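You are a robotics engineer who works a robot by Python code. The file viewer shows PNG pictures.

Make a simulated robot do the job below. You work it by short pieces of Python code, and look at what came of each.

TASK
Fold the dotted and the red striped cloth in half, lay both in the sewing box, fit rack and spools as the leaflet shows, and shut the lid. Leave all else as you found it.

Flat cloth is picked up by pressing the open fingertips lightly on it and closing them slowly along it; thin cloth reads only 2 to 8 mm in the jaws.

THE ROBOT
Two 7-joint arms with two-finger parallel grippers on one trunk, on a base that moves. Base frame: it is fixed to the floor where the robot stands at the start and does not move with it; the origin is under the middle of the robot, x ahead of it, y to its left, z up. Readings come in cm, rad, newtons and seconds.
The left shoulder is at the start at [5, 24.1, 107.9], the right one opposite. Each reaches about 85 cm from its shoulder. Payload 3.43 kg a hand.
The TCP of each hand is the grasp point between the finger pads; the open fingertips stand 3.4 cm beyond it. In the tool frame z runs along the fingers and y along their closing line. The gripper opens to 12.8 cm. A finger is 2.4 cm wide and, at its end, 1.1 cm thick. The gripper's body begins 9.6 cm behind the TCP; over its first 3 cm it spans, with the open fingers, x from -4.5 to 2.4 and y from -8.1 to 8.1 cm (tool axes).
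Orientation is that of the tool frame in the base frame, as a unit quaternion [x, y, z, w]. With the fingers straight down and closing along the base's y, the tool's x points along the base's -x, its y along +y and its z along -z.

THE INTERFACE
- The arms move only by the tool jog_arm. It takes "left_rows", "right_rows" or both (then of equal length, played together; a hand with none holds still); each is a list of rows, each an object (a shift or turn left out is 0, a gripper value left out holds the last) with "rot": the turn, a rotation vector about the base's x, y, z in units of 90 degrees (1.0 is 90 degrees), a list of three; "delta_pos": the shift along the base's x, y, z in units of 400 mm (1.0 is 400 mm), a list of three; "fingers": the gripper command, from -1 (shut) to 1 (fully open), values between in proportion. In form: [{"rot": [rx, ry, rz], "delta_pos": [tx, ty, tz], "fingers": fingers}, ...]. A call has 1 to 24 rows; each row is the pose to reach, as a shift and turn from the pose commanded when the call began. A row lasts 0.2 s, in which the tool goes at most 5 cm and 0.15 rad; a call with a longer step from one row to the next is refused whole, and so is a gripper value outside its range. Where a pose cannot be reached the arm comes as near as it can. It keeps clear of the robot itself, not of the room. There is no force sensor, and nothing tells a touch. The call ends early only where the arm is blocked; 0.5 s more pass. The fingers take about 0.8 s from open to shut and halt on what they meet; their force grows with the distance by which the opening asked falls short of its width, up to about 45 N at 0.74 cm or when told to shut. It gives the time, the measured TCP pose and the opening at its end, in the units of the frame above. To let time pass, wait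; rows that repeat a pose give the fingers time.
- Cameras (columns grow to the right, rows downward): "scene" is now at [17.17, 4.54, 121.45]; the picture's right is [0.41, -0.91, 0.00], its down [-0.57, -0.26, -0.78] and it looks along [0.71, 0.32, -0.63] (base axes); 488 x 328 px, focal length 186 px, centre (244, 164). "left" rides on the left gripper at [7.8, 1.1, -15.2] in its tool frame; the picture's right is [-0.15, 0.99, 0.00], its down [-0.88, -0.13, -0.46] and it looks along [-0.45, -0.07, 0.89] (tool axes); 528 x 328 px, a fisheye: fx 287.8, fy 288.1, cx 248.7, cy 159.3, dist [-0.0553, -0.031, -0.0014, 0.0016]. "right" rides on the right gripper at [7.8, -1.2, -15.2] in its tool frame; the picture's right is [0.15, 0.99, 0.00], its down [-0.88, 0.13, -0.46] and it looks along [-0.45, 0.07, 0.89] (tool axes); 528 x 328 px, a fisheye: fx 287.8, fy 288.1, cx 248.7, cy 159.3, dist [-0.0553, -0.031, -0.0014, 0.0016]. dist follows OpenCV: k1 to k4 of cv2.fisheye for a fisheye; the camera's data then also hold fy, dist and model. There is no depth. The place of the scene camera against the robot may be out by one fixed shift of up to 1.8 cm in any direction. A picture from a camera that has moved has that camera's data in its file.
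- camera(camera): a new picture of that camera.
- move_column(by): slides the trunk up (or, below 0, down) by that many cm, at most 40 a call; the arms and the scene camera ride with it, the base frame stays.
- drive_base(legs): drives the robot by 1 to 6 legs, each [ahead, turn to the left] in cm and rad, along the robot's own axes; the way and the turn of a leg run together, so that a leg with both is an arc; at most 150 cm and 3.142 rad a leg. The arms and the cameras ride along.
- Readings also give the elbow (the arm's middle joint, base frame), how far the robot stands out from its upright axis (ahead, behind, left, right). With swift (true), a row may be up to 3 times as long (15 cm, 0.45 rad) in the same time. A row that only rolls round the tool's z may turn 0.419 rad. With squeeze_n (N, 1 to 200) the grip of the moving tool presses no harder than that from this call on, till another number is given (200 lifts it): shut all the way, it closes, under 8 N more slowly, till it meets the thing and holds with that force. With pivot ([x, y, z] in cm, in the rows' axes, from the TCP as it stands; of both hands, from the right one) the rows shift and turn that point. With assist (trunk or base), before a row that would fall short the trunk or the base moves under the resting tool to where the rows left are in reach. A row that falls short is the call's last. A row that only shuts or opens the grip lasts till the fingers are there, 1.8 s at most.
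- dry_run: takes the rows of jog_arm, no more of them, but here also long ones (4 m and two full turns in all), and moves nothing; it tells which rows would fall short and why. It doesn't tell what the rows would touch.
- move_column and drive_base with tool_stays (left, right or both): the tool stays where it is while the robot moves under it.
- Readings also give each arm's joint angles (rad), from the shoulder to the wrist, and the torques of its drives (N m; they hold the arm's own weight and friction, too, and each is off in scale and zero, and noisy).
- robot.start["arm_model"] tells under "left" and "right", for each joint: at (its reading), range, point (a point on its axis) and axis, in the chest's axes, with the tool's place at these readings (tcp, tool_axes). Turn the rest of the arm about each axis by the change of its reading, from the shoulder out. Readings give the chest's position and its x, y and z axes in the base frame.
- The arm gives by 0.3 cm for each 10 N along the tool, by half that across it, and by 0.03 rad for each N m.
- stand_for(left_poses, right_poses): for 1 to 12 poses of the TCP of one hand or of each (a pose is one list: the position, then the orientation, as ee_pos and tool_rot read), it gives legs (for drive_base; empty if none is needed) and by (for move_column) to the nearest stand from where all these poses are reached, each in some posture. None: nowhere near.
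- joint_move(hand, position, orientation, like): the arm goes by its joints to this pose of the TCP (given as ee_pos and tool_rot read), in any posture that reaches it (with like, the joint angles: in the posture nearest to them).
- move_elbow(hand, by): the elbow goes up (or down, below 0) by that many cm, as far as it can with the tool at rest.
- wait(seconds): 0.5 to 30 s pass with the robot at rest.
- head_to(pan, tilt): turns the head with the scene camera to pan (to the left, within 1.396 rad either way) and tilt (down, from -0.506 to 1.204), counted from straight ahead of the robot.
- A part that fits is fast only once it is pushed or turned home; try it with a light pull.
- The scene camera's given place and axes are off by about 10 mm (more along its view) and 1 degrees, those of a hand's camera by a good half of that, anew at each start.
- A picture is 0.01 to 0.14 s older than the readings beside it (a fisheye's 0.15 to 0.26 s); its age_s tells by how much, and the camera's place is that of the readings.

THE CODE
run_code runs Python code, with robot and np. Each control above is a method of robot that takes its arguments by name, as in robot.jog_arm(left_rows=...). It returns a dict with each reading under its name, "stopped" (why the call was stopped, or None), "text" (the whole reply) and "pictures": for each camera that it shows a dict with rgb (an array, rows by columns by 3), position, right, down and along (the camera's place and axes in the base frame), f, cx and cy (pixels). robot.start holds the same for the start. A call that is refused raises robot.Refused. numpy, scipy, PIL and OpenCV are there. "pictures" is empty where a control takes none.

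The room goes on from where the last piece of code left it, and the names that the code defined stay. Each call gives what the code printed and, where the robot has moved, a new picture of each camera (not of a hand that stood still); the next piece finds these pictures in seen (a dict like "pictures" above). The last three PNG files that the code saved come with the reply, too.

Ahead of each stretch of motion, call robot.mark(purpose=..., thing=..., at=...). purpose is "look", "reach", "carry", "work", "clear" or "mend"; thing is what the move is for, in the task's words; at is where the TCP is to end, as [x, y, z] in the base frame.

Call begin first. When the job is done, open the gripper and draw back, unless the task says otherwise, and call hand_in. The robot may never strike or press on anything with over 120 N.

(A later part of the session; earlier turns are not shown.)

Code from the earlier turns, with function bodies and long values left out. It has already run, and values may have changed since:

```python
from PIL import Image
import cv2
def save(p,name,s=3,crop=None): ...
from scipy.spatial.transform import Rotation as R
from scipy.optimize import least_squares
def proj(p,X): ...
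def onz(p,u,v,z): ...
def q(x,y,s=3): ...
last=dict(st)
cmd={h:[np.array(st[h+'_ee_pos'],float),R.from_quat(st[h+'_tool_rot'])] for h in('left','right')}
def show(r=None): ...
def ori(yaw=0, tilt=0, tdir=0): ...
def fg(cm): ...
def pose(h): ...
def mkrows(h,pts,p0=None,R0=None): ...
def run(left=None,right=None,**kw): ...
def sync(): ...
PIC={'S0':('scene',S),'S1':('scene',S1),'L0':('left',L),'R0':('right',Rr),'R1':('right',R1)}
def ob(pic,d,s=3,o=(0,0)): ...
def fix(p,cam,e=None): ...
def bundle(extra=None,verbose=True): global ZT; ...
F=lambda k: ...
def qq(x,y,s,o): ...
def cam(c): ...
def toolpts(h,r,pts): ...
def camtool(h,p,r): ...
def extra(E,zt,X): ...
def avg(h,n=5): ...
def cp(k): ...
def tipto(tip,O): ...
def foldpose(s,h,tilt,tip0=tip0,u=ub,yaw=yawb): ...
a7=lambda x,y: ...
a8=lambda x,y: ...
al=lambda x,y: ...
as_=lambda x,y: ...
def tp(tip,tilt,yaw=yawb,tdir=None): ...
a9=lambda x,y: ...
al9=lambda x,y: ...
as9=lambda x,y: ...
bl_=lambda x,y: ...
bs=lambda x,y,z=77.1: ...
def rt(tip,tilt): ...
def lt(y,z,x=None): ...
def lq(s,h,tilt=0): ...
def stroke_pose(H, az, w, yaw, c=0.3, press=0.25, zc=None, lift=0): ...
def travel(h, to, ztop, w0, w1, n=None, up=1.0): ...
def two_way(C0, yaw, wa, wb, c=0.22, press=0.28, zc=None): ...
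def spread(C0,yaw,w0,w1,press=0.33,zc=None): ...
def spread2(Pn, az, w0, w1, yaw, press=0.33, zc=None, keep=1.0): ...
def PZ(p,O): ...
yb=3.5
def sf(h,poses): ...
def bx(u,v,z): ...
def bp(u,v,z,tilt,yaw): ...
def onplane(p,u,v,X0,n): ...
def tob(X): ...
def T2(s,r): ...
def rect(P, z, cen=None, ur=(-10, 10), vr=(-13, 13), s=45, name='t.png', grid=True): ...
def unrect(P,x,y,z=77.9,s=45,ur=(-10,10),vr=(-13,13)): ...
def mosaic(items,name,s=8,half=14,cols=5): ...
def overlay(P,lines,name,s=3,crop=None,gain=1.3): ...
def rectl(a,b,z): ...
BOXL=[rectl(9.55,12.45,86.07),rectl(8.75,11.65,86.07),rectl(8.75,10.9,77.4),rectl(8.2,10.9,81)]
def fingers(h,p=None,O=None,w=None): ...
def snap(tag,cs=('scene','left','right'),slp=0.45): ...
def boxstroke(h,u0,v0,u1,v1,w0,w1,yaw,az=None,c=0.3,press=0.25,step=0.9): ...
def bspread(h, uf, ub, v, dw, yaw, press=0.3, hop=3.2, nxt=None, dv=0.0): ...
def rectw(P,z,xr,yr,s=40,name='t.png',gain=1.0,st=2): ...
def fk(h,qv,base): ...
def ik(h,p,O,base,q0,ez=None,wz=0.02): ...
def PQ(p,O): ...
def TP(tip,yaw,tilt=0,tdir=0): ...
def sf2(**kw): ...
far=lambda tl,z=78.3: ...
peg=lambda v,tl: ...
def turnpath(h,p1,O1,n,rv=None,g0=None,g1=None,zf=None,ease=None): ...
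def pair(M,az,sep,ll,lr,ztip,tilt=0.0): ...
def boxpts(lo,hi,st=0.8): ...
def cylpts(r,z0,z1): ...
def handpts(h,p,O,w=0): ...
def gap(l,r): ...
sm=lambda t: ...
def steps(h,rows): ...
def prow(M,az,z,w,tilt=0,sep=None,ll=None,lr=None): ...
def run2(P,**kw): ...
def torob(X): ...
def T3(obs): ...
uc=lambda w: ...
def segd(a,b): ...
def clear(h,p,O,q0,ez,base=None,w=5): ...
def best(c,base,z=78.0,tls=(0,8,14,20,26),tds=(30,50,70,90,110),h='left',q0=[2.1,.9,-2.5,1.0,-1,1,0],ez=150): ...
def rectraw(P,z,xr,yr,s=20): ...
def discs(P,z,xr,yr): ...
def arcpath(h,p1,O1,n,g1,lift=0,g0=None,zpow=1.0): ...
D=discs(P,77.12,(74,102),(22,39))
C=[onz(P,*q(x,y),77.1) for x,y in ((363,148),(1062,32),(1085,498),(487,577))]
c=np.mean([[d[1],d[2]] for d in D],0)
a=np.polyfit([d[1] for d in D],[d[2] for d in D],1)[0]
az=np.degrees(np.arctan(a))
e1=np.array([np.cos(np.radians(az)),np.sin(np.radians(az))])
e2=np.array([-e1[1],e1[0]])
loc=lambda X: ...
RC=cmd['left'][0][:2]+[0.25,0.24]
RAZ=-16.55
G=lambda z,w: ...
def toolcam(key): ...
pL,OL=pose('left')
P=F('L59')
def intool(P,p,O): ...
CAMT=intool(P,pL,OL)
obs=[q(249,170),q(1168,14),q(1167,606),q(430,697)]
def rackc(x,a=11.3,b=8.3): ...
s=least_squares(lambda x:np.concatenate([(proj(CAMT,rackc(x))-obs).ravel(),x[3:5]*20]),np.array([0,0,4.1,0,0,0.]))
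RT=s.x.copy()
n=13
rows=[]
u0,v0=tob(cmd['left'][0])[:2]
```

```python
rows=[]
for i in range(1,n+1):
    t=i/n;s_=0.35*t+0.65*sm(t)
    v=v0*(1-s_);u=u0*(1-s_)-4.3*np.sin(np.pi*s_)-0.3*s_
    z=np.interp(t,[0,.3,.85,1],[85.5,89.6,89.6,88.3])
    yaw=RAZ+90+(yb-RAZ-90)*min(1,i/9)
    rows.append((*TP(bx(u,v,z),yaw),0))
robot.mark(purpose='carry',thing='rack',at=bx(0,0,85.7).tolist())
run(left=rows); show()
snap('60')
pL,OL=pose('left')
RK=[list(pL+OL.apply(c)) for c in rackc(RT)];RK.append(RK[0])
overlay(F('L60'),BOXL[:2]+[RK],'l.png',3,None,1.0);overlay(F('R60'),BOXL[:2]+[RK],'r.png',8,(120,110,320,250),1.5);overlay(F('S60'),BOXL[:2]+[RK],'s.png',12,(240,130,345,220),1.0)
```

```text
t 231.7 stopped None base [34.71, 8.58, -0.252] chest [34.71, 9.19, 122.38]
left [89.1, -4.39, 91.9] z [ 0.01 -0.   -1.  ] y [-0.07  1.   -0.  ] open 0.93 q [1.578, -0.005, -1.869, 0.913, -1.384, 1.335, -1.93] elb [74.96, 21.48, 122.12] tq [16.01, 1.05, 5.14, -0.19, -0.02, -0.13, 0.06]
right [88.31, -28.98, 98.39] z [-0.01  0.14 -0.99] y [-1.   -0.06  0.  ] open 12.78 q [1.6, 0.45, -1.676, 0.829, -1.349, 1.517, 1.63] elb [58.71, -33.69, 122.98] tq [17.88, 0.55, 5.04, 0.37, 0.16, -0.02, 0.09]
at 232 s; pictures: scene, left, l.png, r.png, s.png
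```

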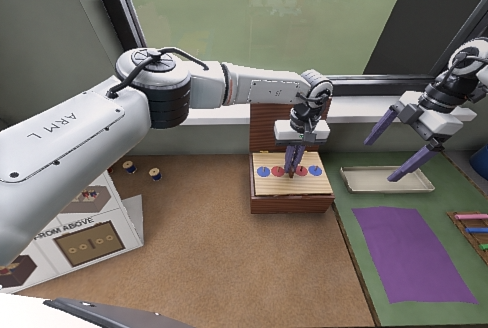

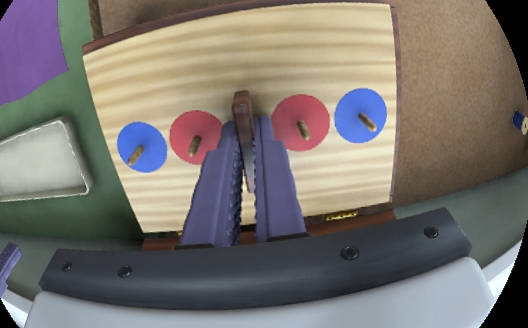

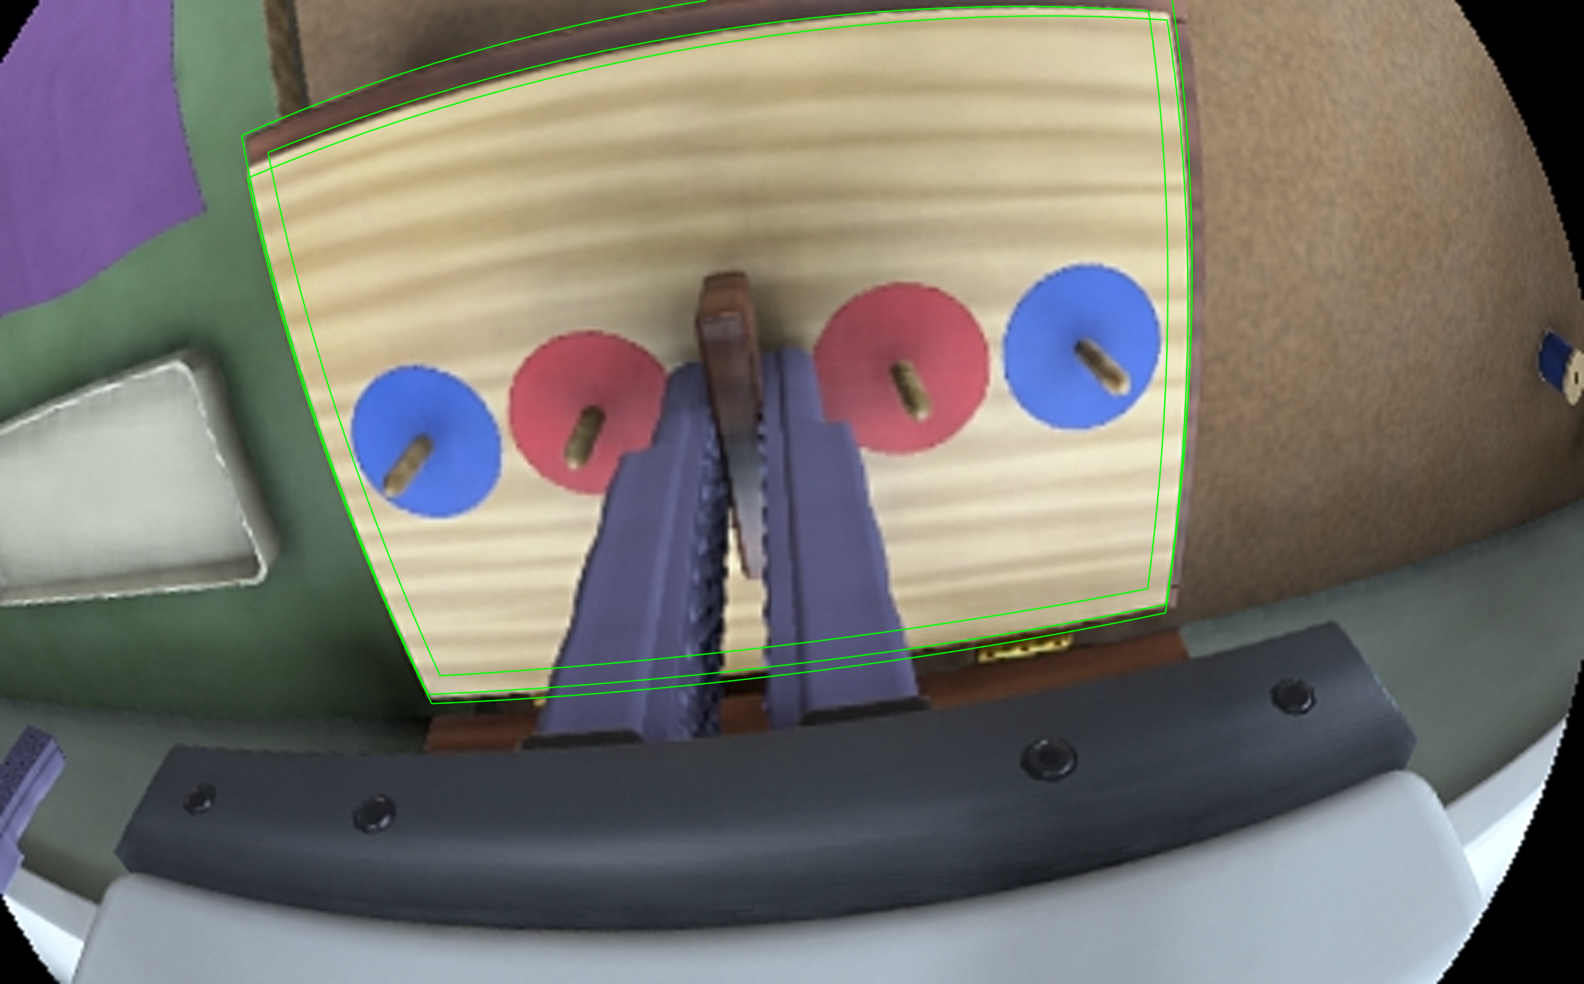

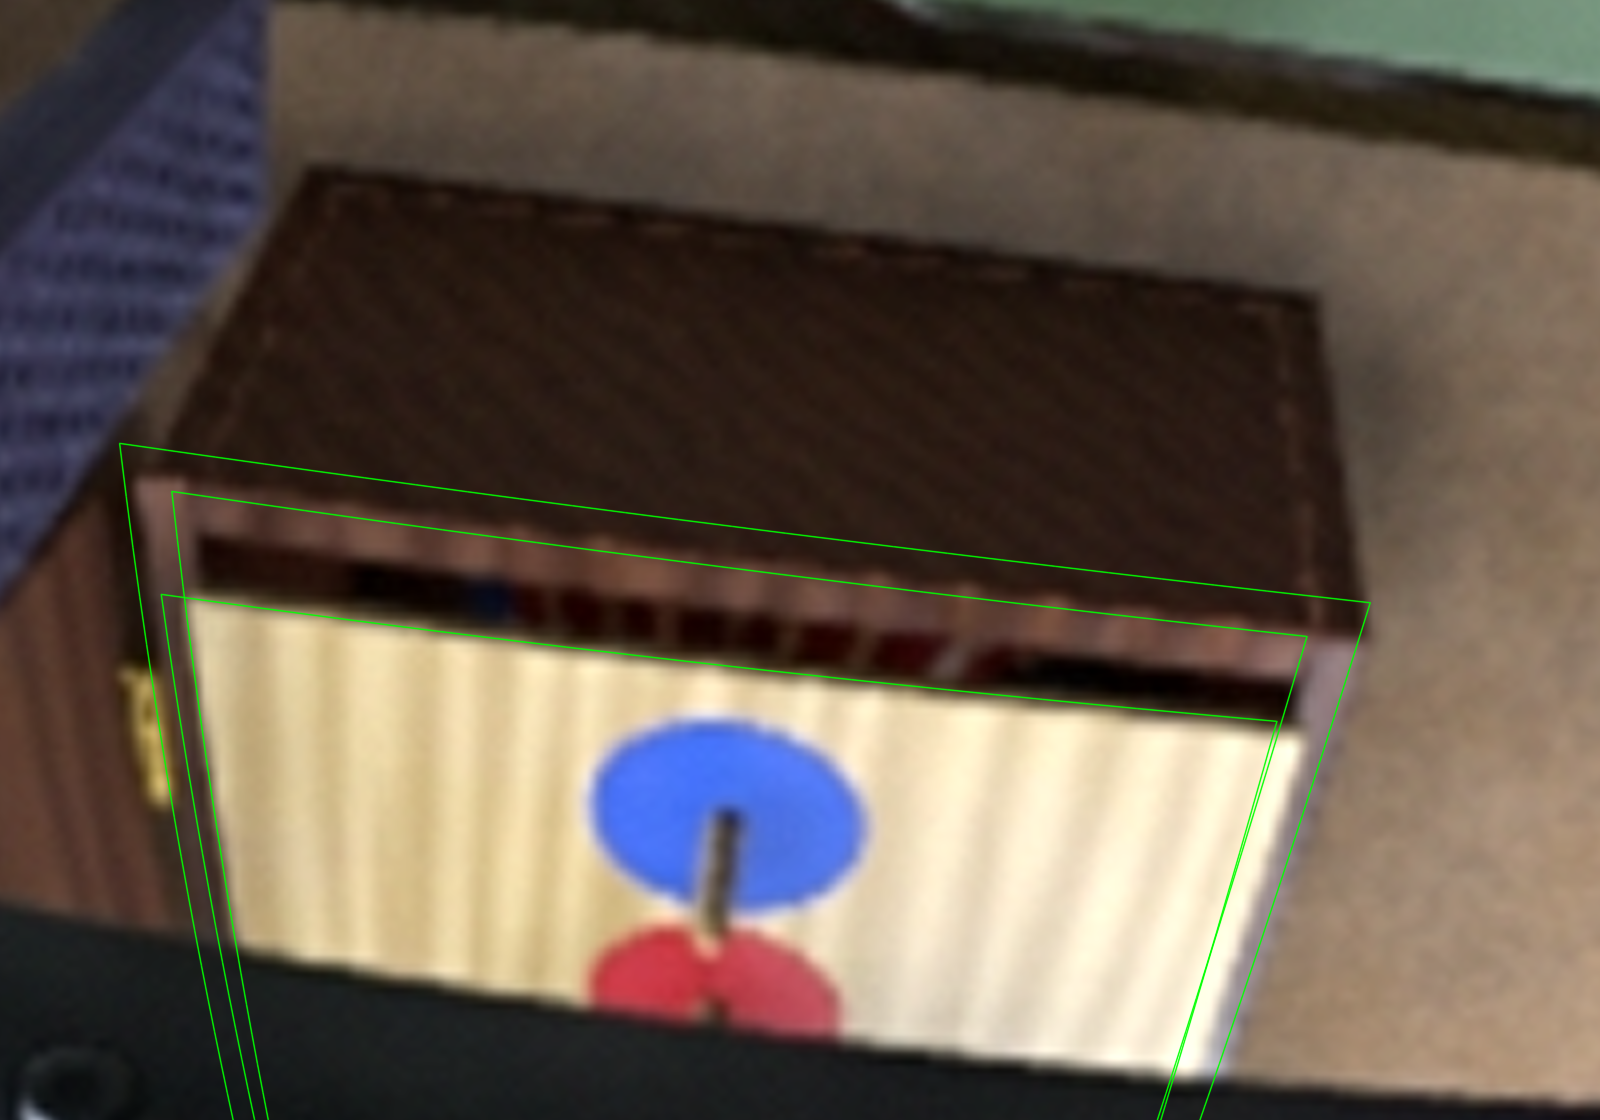

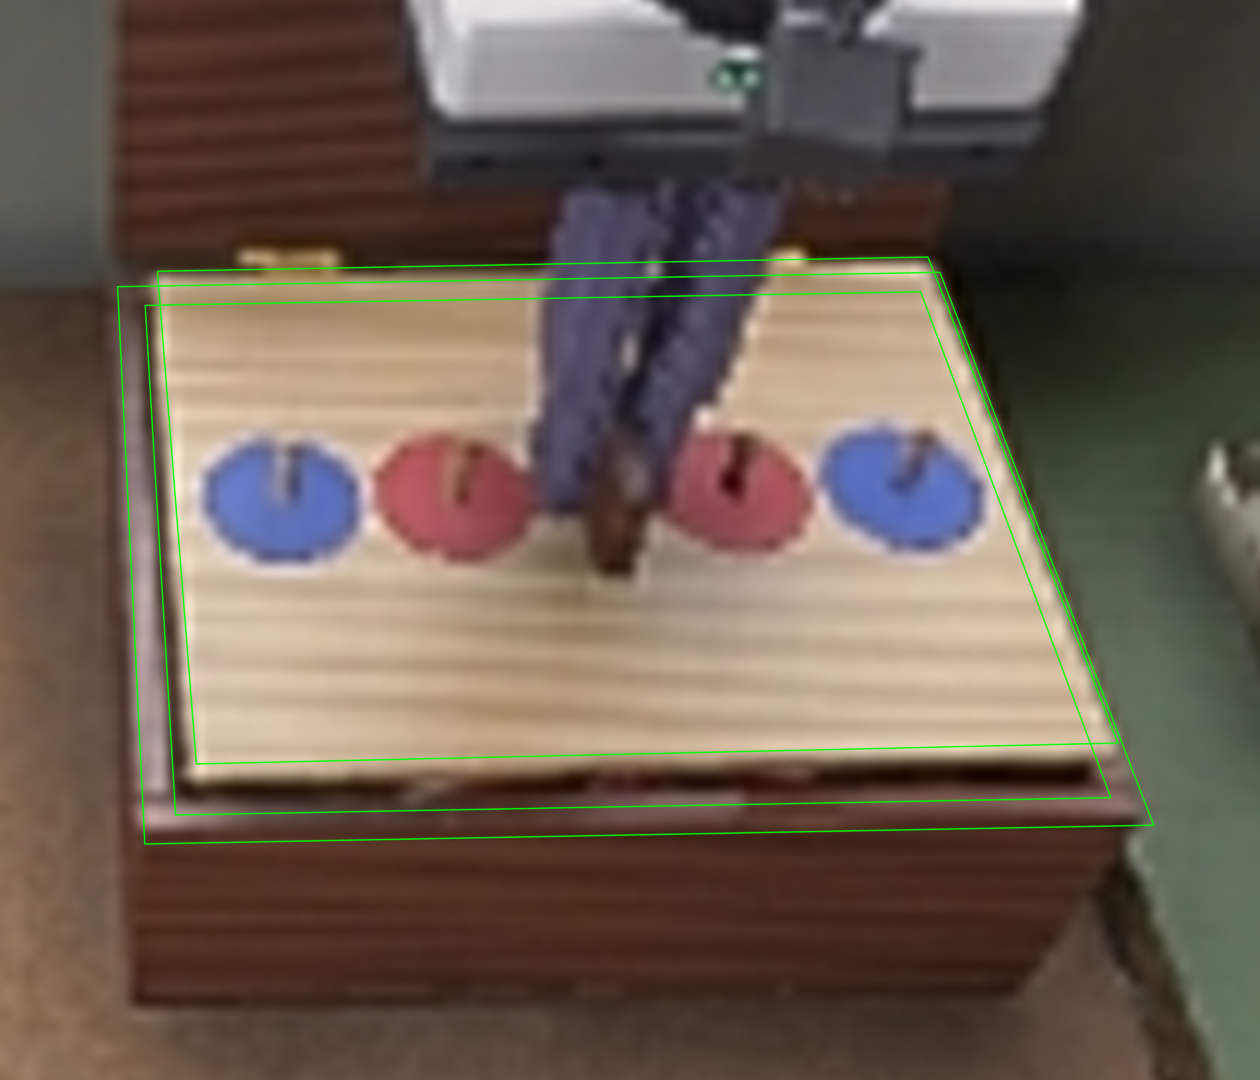

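```python
a=np.clip(np.asarray(F('L60')['rgb']).astype(float)*1.5,0,255).astype(np.uint8)
cr=[(70,30),(365,0),(365,185),(125,205)]
t=[cv2.resize(a[y:y+40,x:x+45],None,fx=14,fy=14,interpolation=cv2.INTER_CUBIC) for x,y in cr]
Image.fromarray(np.vstack([np.hstack(t[:2]),np.hstack([t[3],t[2]])])).save('a.png')
a=np.clip(np.asarray(F('R60')['rgb']).astype(float)*1.8,0,255).astype(np.uint8)
cr=[(130,162),(262,180),(255,210),(130,195)]
t=[cv2.resize(a[y:y+40,x:x+45],None,fx=14,fy=14,interpolation=cv2.INTER_CUBIC) for x,y in cr]
Image.fromarray(np.vstack([np.hstack(t[:2]),np.hstack([t[3],t[2]])])).save('b.png')
```

```text
at 232 s; pictures: a.png, b.png
```

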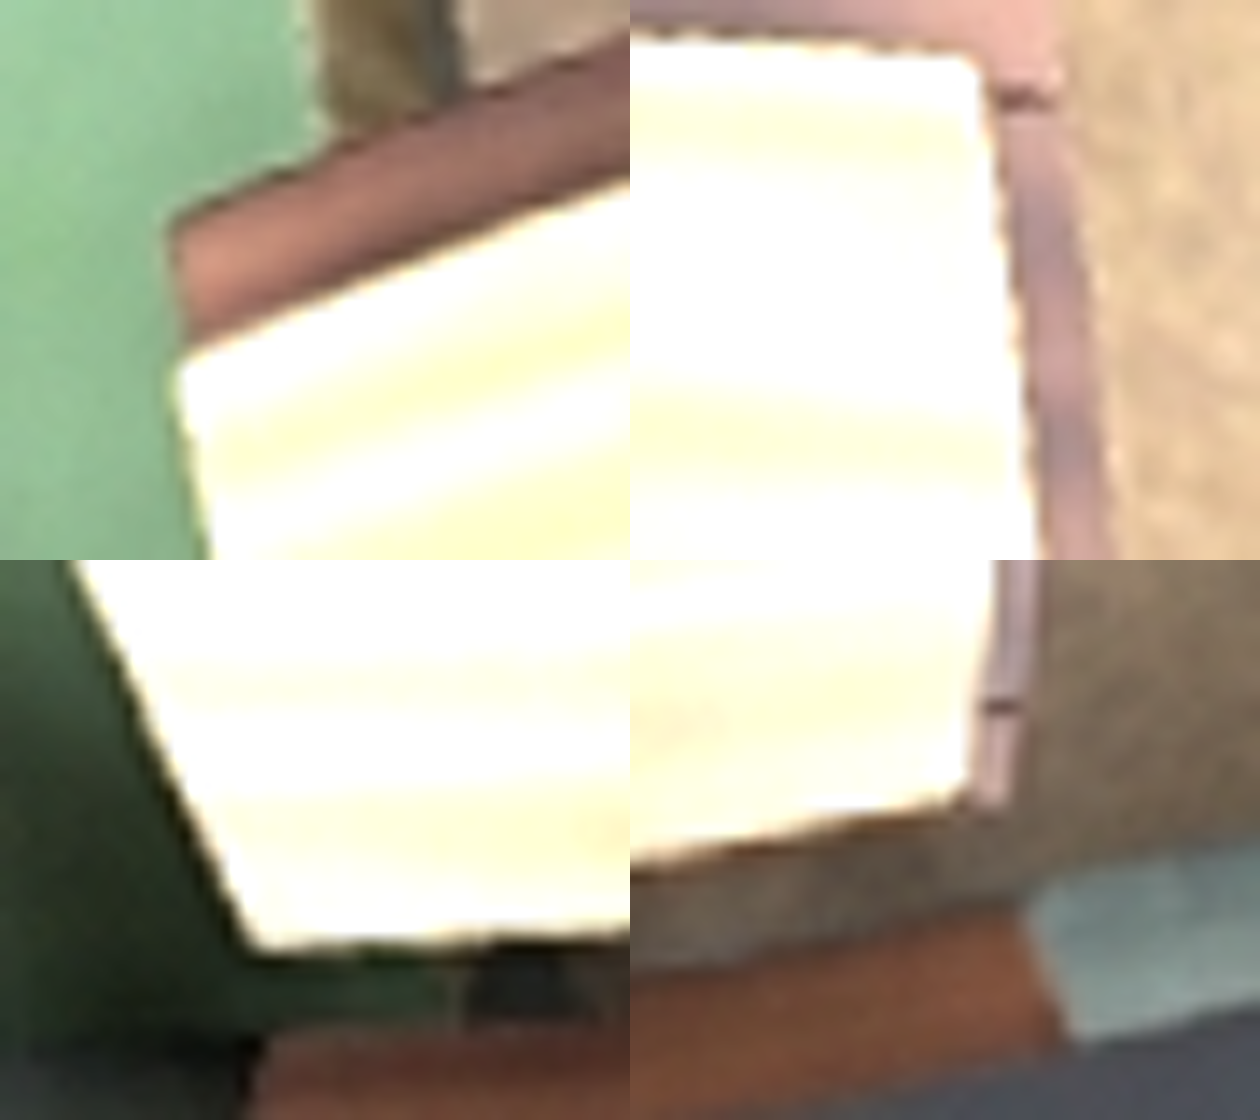

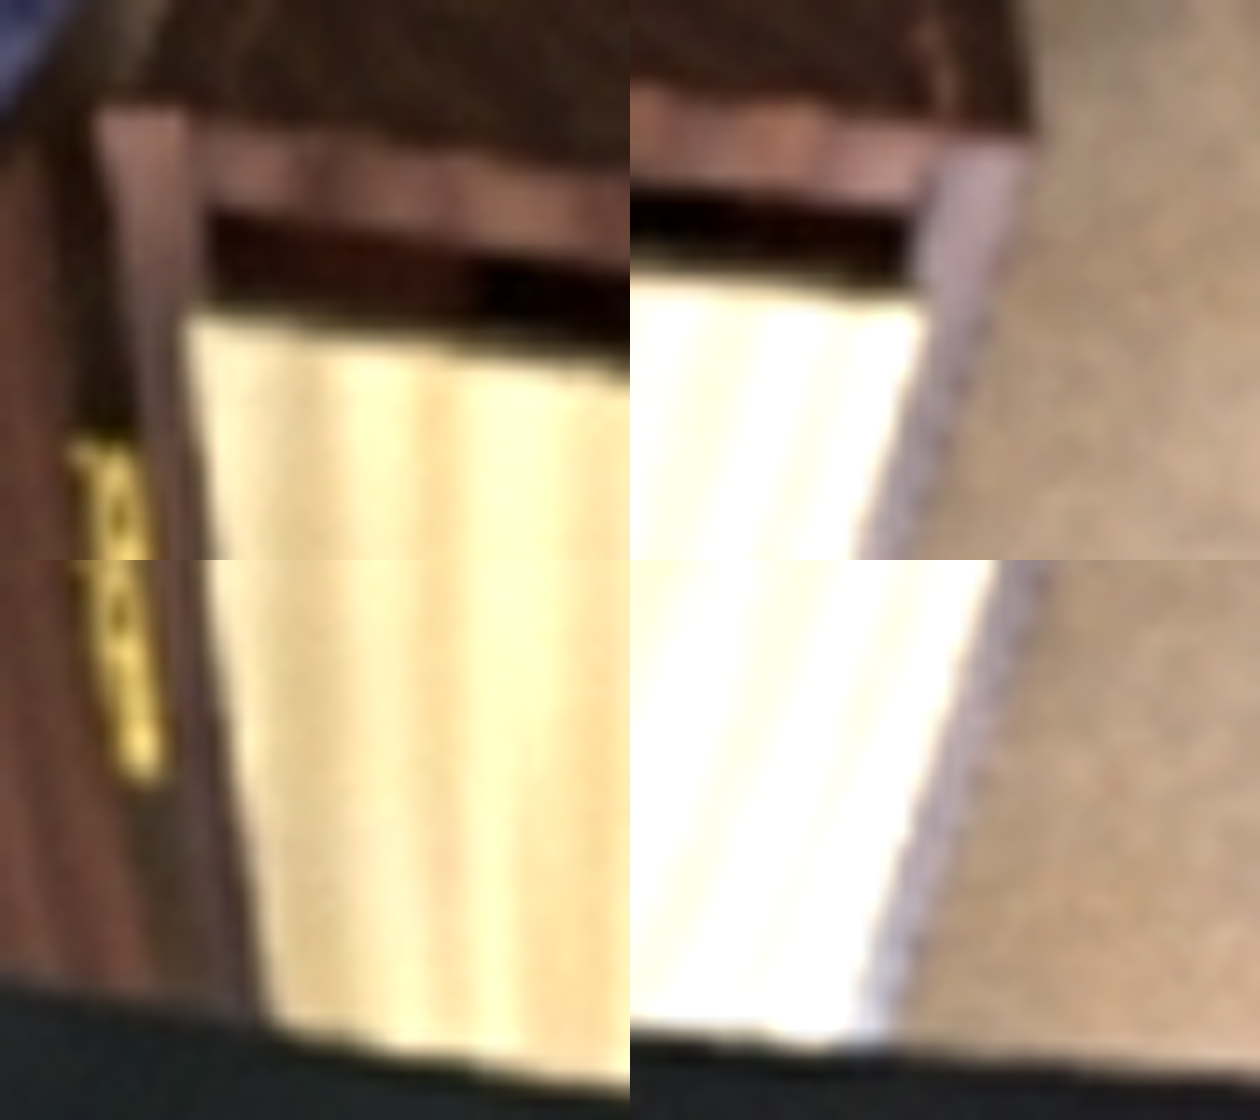

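```python
P=F('L60');z0=86.07
B=lambda P,x,y,o,z:tob(onz(P,*qq(x,y,14,o),z))[:2]
zr=np.mean([c[2] for c in RK[:4]]);print('rack z',[round(c[2],2) for c in RK[:4]])
for z0 in (85.9,86.07,86.25):
    print('L',z0,'xtr',B(P,168,222,(70,30),z0),'FLjoint',B(P,432,104,(365,0),z0),'BLjoint',B(P,394,146,(365,185),z0),'xkl',B(P,376,245,(365,185),z0))
print('L rack',[tob(c)[:2] for c in RK[:4]])
P=F('R60')
for z0 in (86.07,86.6):
  print('R',z0,'xkr',B(P,97,110,(130,162),z0),B(P,203,212,(130,162),z0),'xtr',B(P,400,145,(262,180),z0),B(P,285,205,(262,180),z0),'front outer far',B(P,905-630,1040-560,(255,210),z0))
for z in (zr-.3,zr,zr+.3): print('R rack',z,B(P,186,316,(130,162),z),B(P,297,306,(262,180),z),B(P,272,1022-560,(130,195),z),B(P,858-630,1035-560,(255,210),z))
P=F('S60');Bs=lambda x,y,z:tob(onz(P,*qq(x,y,12,(240,130)),z))[:2]
print('S rim',Bs(137,828,86.07),Bs(1150,815,86.07),Bs(112,285,86.07),'rack',Bs(190,780,zr),Bs(1120,758,zr),Bs(153,272,zr),Bs(932,260,zr))
```

```text
rack z [np.float64(87.75), np.float64(87.96), np.float64(88.14), np.float64(87.93)]
L 85.9 xtr [ -9.44 -12.42] FLjoint [-8.53 12.95] BLjoint [ 9.05 12.98] xkl [ 9.92 12.96]
L 86.07 xtr [ -9.43 -12.31] FLjoint [-8.52 12.85] BLjoint [ 8.91 12.89] xkl [ 9.78 12.87]
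L 86.25 xtr [ -9.42 -12.19] FLjoint [-8.51 12.75] BLjoint [ 8.77 12.79] xkl [ 9.62 12.77]
L rack [array([ -8.22, -11.41]), array([-8.46, 11.19]), array([ 8.14, 11.37]), array([  8.38, -11.23])]
R 86.07 xkr [  9.34 -11.79] [  8.42 -10.79] xtr [ -9.66 -11.65] [ -8.82 -10.81] front outer far [-9.95 -0.77]
R 86.6 xkr [  9.12 -12.25] [  8.21 -11.27] xtr [ -9.5 -12.1] [ -8.67 -11.28] front outer far [-9.78 -1.45]
R rack 87.64665129993999 [  8.07 -10.99] [ -8.74 -11.09] [ 8.12 -2.87] [-8.97 -2.81]
R rack 87.94665129993999 [  7.95 -11.28] [ -8.65 -11.37] [ 7.99 -3.26] [-8.88 -3.2 ]
R rack 88.24665129993998 [  7.83 -11.56] [ -8.57 -11.66] [ 7.87 -3.64] [-8.79 -3.58]
S rim [-9.11 12.61] [ -9.27 -12.46] [ 9.61 12.61] rack [-8.91 11.36] [ -8.78 -11.21] [ 8.28 11.47] [  8.22 -11.31]
at 232 s; pictures: none, as the robot has not moved
```

```python
UV=np.array([-0.3+0.22,0.27]);YW=yb-0.6
G=lambda z,w=0:(*TP(bx(*UV,z),YW),w)
run(left=[G(88.0),G(87.6),G(87.2),G(86.75)]); show(); print(cmd['left'][0])
snap('61')
save(F('L61'),'l.png',3);save(np.clip(np.asarray(F('R61')['rgb']).astype(float)*1.4,0,255).astype(np.uint8),'r.png',8,(120,140,320,250))
```

```text
t 232.9 stopped None base [34.71, 8.58, -0.252] chest [34.71, 9.17, 122.38]
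left [89.27, -4.21, 90.28] z [ 0.  0. -1.] y [-0.06  1.   -0.  ] open 0.93 q [1.548, -0.009, -1.878, 0.894, -1.396, 1.314, -1.953] elb [75.07, 21.39, 121.25] tq [15.68, 0.5, 4.54, 0.08, -0.1, -0.19, 0.12]
right [88.31, -28.99, 98.38] z [-0.01  0.14 -0.99] y [-1.   -0.06  0.  ] open 12.78 q [1.6, 0.45, -1.676, 0.829, -1.349, 1.517, 1.63] elb [58.71, -33.69, 122.98] tq [18.07, 0.67, 4.98, 0.44, 0.16, 0.0, 0.07]
[89.21 -4.1  90.15]
at 233 s; pictures: scene, left, l.png, r.png
```

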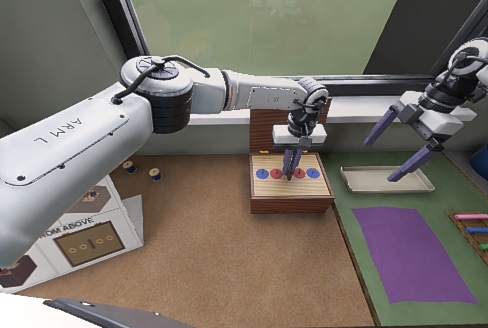

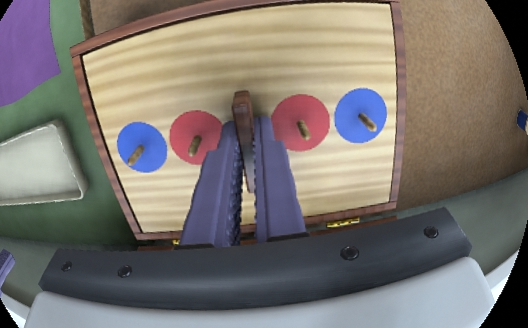

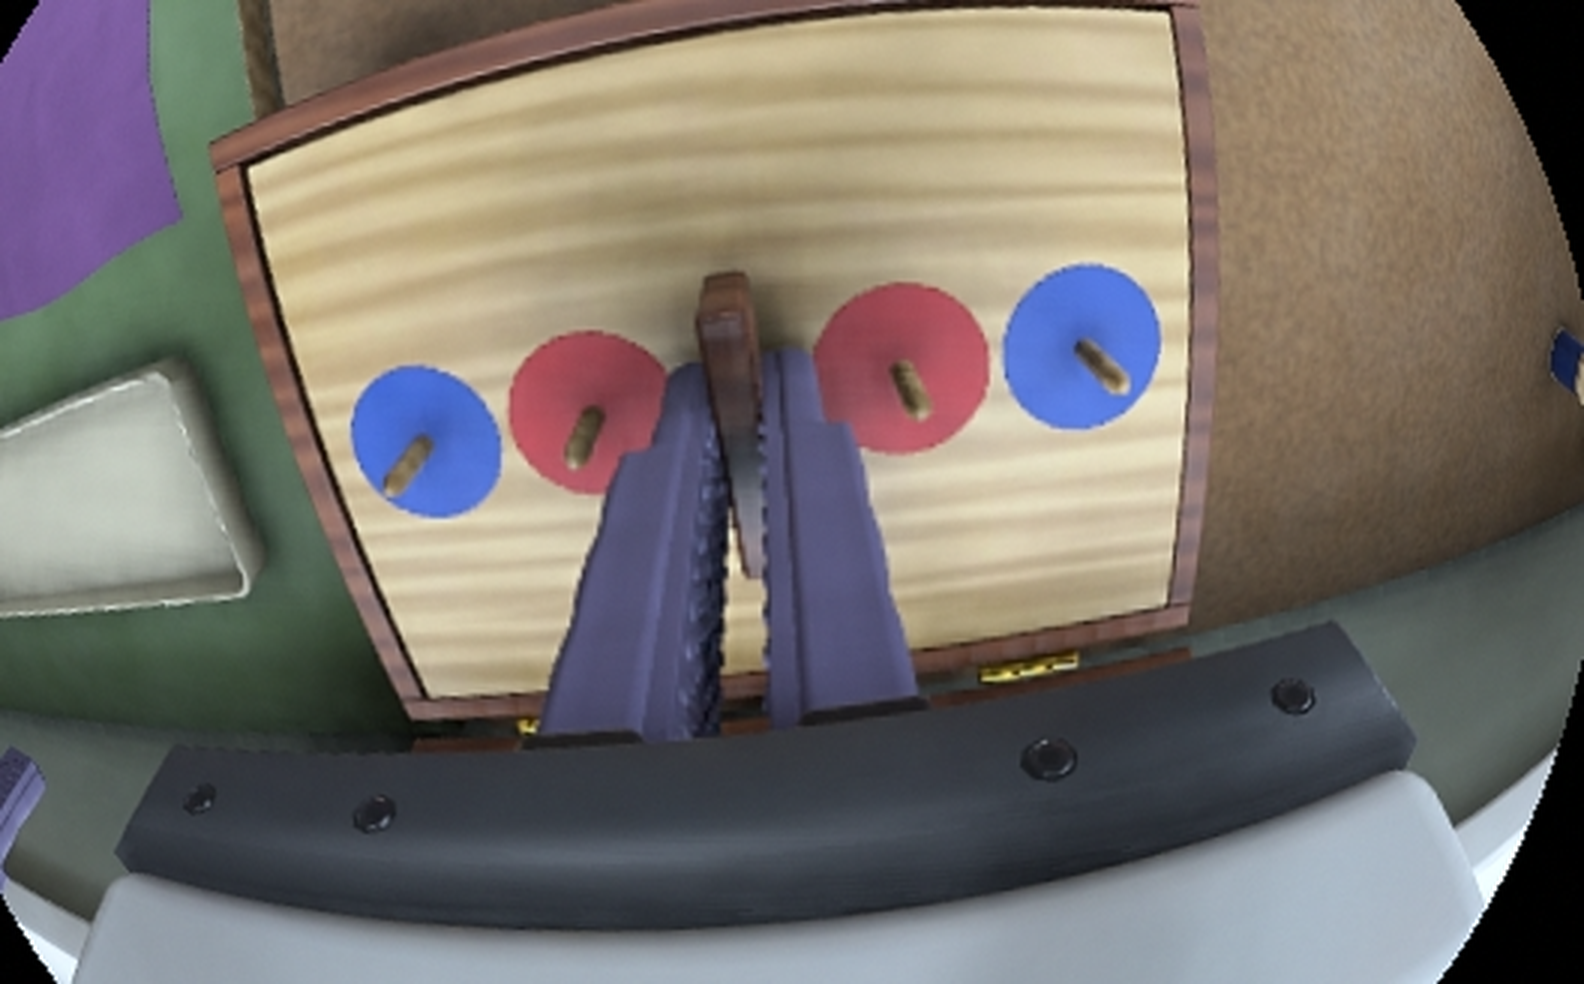

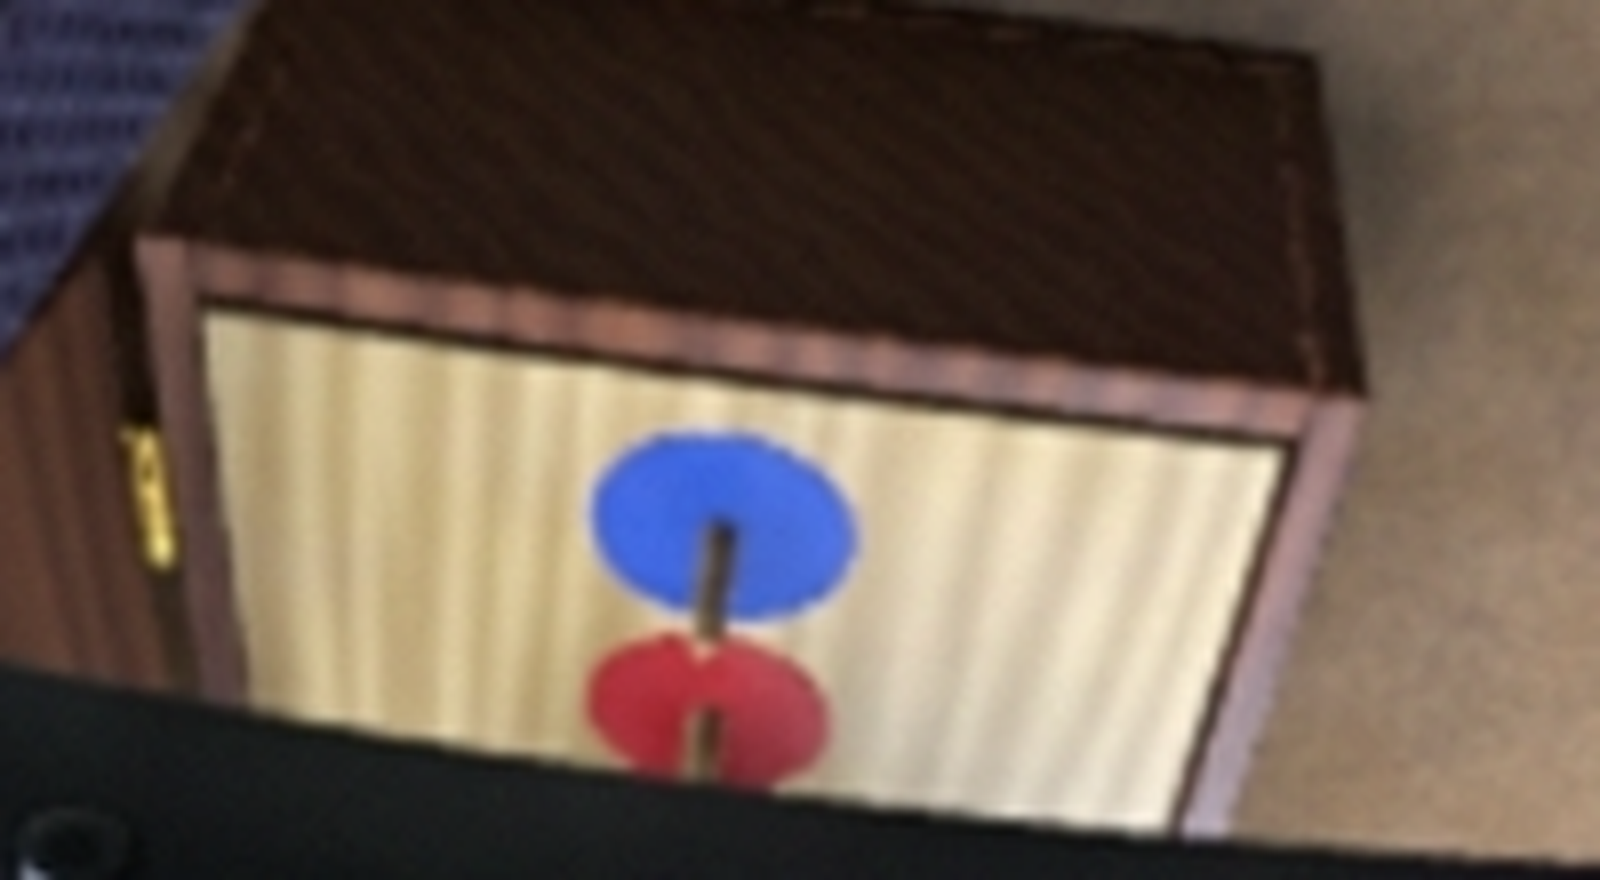

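```python
UV=UV+[-0.03,-0.04]
def rd(h='left'):
    p=np.array(last[h+'_ee_pos']);print('t',last['time'],'dz',np.round(p-cmd[h][0],2),'tipz cmd',round(cmd[h][0][2]+cmd[h][1].apply([0,0,3.4])[2],2),'tq',last[h+'_joint torques'],'open',last[h+'_opening'],last['stopped'])
run(left=[G(85.8),G(84.7),G(83.7),G(82.9),G(82.3)]); rd()
snap('62',('left',)); save(F('L62'),'l.png',3)
```

```text
t 234.4 dz [-0.12 -0.1   0.09] tipz cmd 82.3 tq [15.86, 0.32, 4.76, 0.31, -0.09, -0.2, 0.15] open 0.93 None
at 234 s; pictures: scene, left, l.png
```

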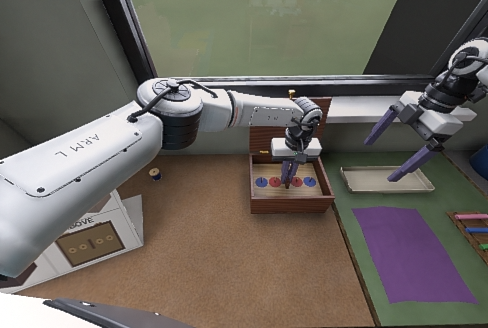

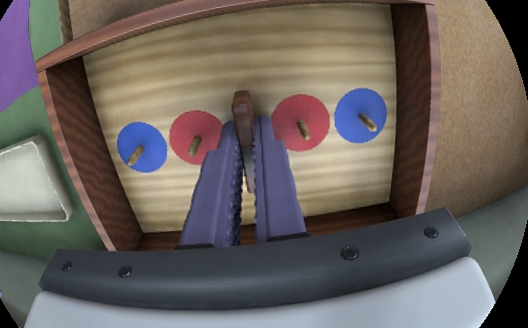

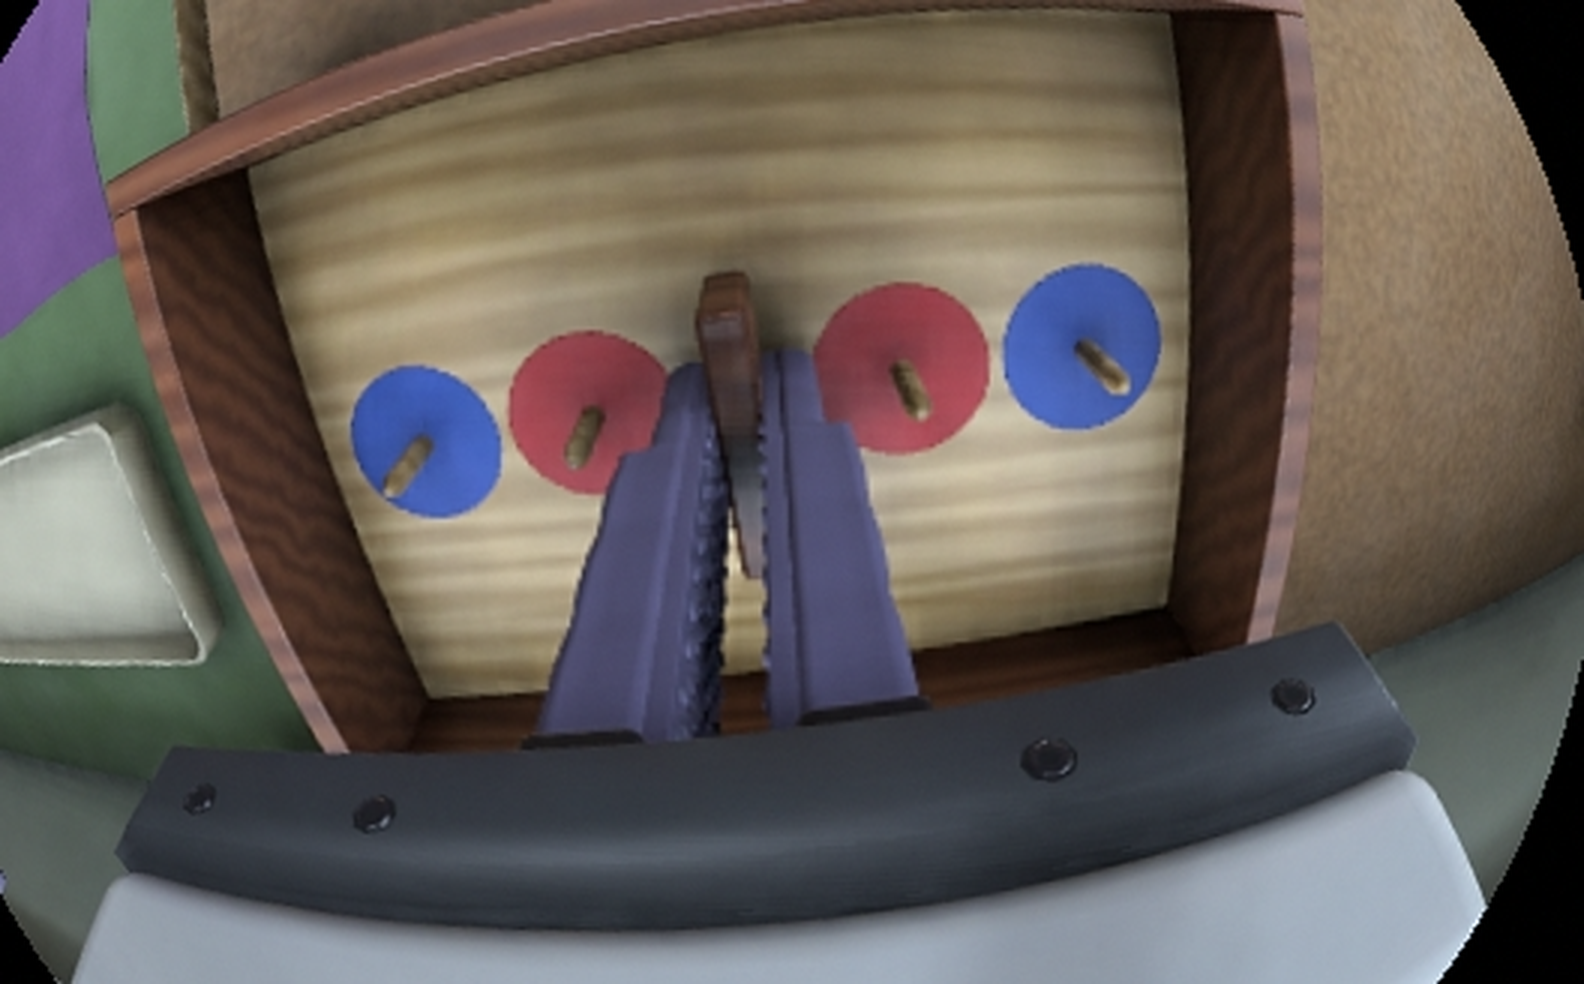

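```python
robot.mark(purpose='work',thing='rack',at=bx(*UV,85).tolist())
z=82.3
for i in range(5):
    z-=0.45
    run(left=[G(z)]); rd()
    if last['left_joint torques'][0]<11.5: break
snap('63',('left',)); save(F('L63'),'l.png',3)
```

```text
t 234.8 dz [-0.06 -0.11  0.4 ] tipz cmd 81.85 tq [12.64, 0.02, 3.28, -0.18, -0.15, -0.37, 0.16] open 0.93 None
t 235.3 dz [-0.05 -0.11  0.85] tipz cmd 81.4 tq [10.15, 1.1, 2.36, -0.31, -0.54, -1.13, 0.23] open 0.93 None
at 235 s; pictures: scene, l.png
```

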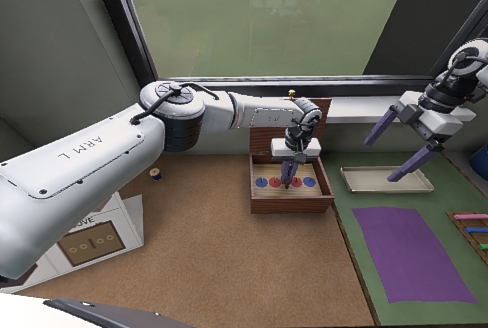

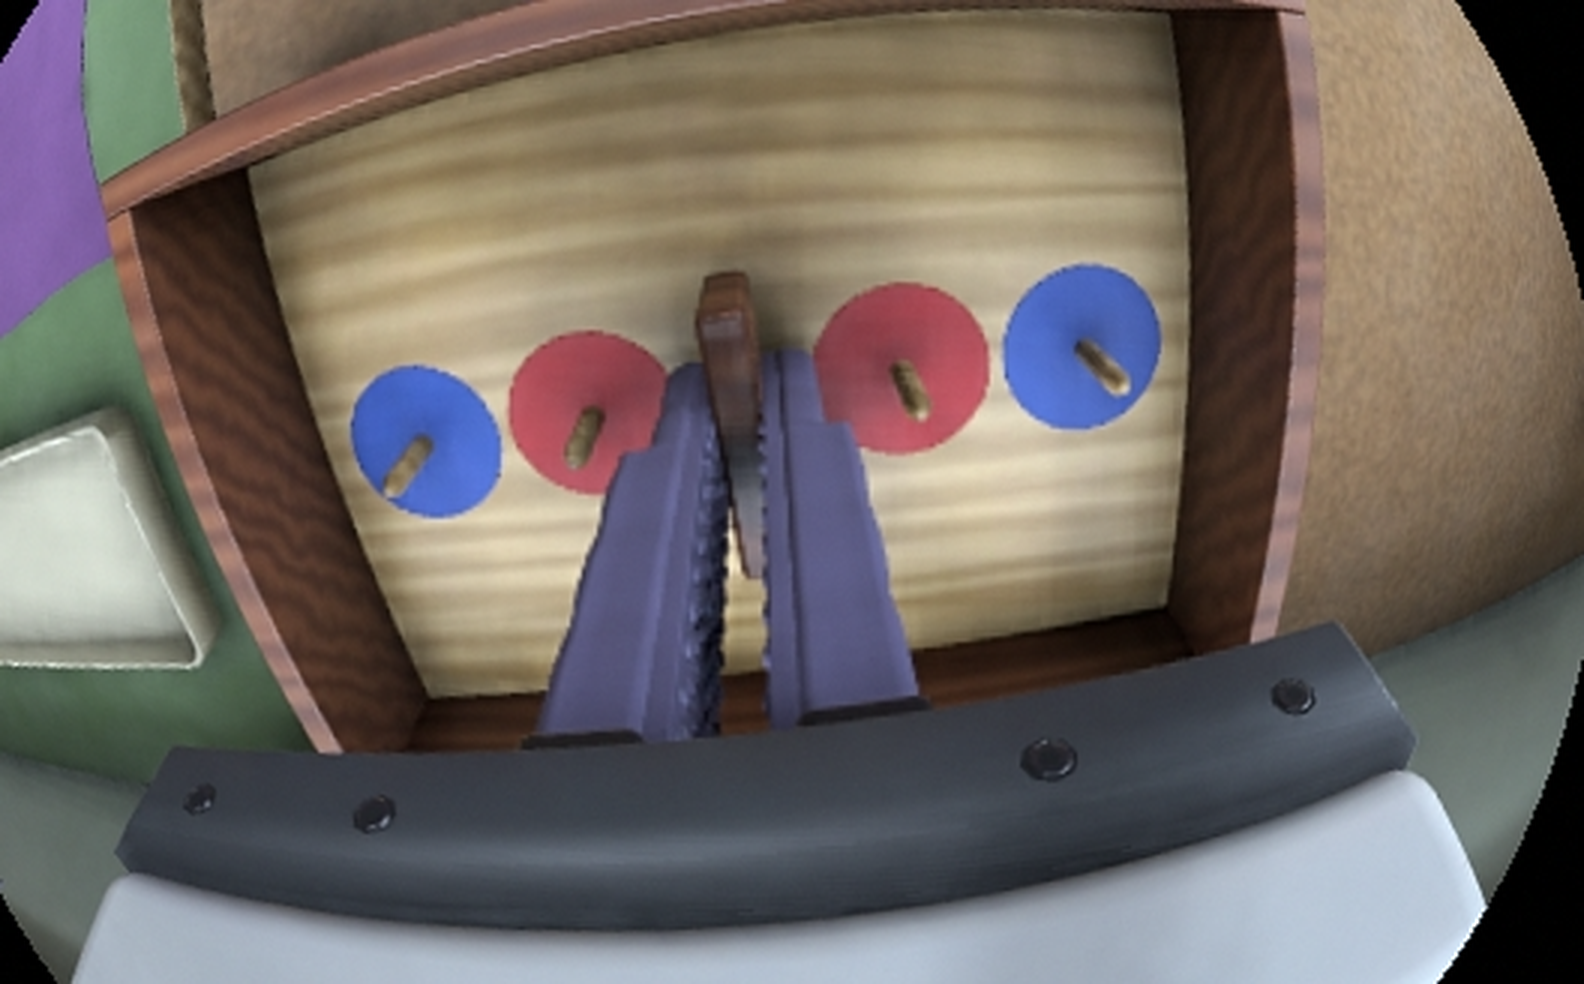

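```python
print(cmd)
print(rd('left'))
```

```text
{'left': [array([89.19, -4.14, 84.8 ]), Rotation.from_matrix(array([[-1.  , -0.05,  0.  ],
                            [-0.05,  1.  ,  0.  ],
                            [-0.  ,  0.  , -1.  ]]))], 'right': [array([ 88.31, -28.94,  98.37]), Rotation.from_matrix(array([[ 0.06, -1.  , -0.01],
                            [-0.99, -0.06,  0.14],
                            [-0.14, -0.  , -0.99]]))]}
t 235.3 dz [-0.05 -0.11  0.85] tipz cmd 81.4 tq [10.15, 1.1, 2.36, -0.31, -0.54, -1.13, 0.23] open 0.93 None
None
at 235 s; pictures: none, as the robot has not moved
```

```python
snap('64')
for k in 'SLR':
    a=np.asarray(F(k+'64')['rgb']); Image.fromarray(cv2.resize(np.clip(a*1.25,0,255).astype(np.uint8),None,fx=2.5,fy=2.5,interpolation=cv2.INTER_CUBIC)).save(f'v{k}.png')
show()
```

```text
t 235.3 stopped None base [34.7, 8.58, -0.252] chest [34.49, 9.03, 122.31]
left [89.14, -4.25, 85.65] z [ 0.  0. -1.] y [-0.06  1.   -0.  ] open 0.93 q [1.452, -0.052, -1.901, 0.792, -1.426, 1.258, -1.997] elb [74.16, 20.34, 118.17] tq [10.15, 1.1, 2.36, -0.31, -0.54, -1.13, 0.23]
right [88.24, -29.03, 98.46] z [-0.01  0.14 -0.99] y [-1.   -0.06  0.  ] open 12.78 q [1.6, 0.45, -1.676, 0.829, -1.349, 1.515, 1.628] elb [58.71, -33.69, 122.98] tq [17.55, 0.63, 4.82, 0.54, 0.12, -0.1, 0.1]
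at 235 s; pictures: vS.png, vL.png, vR.png
```

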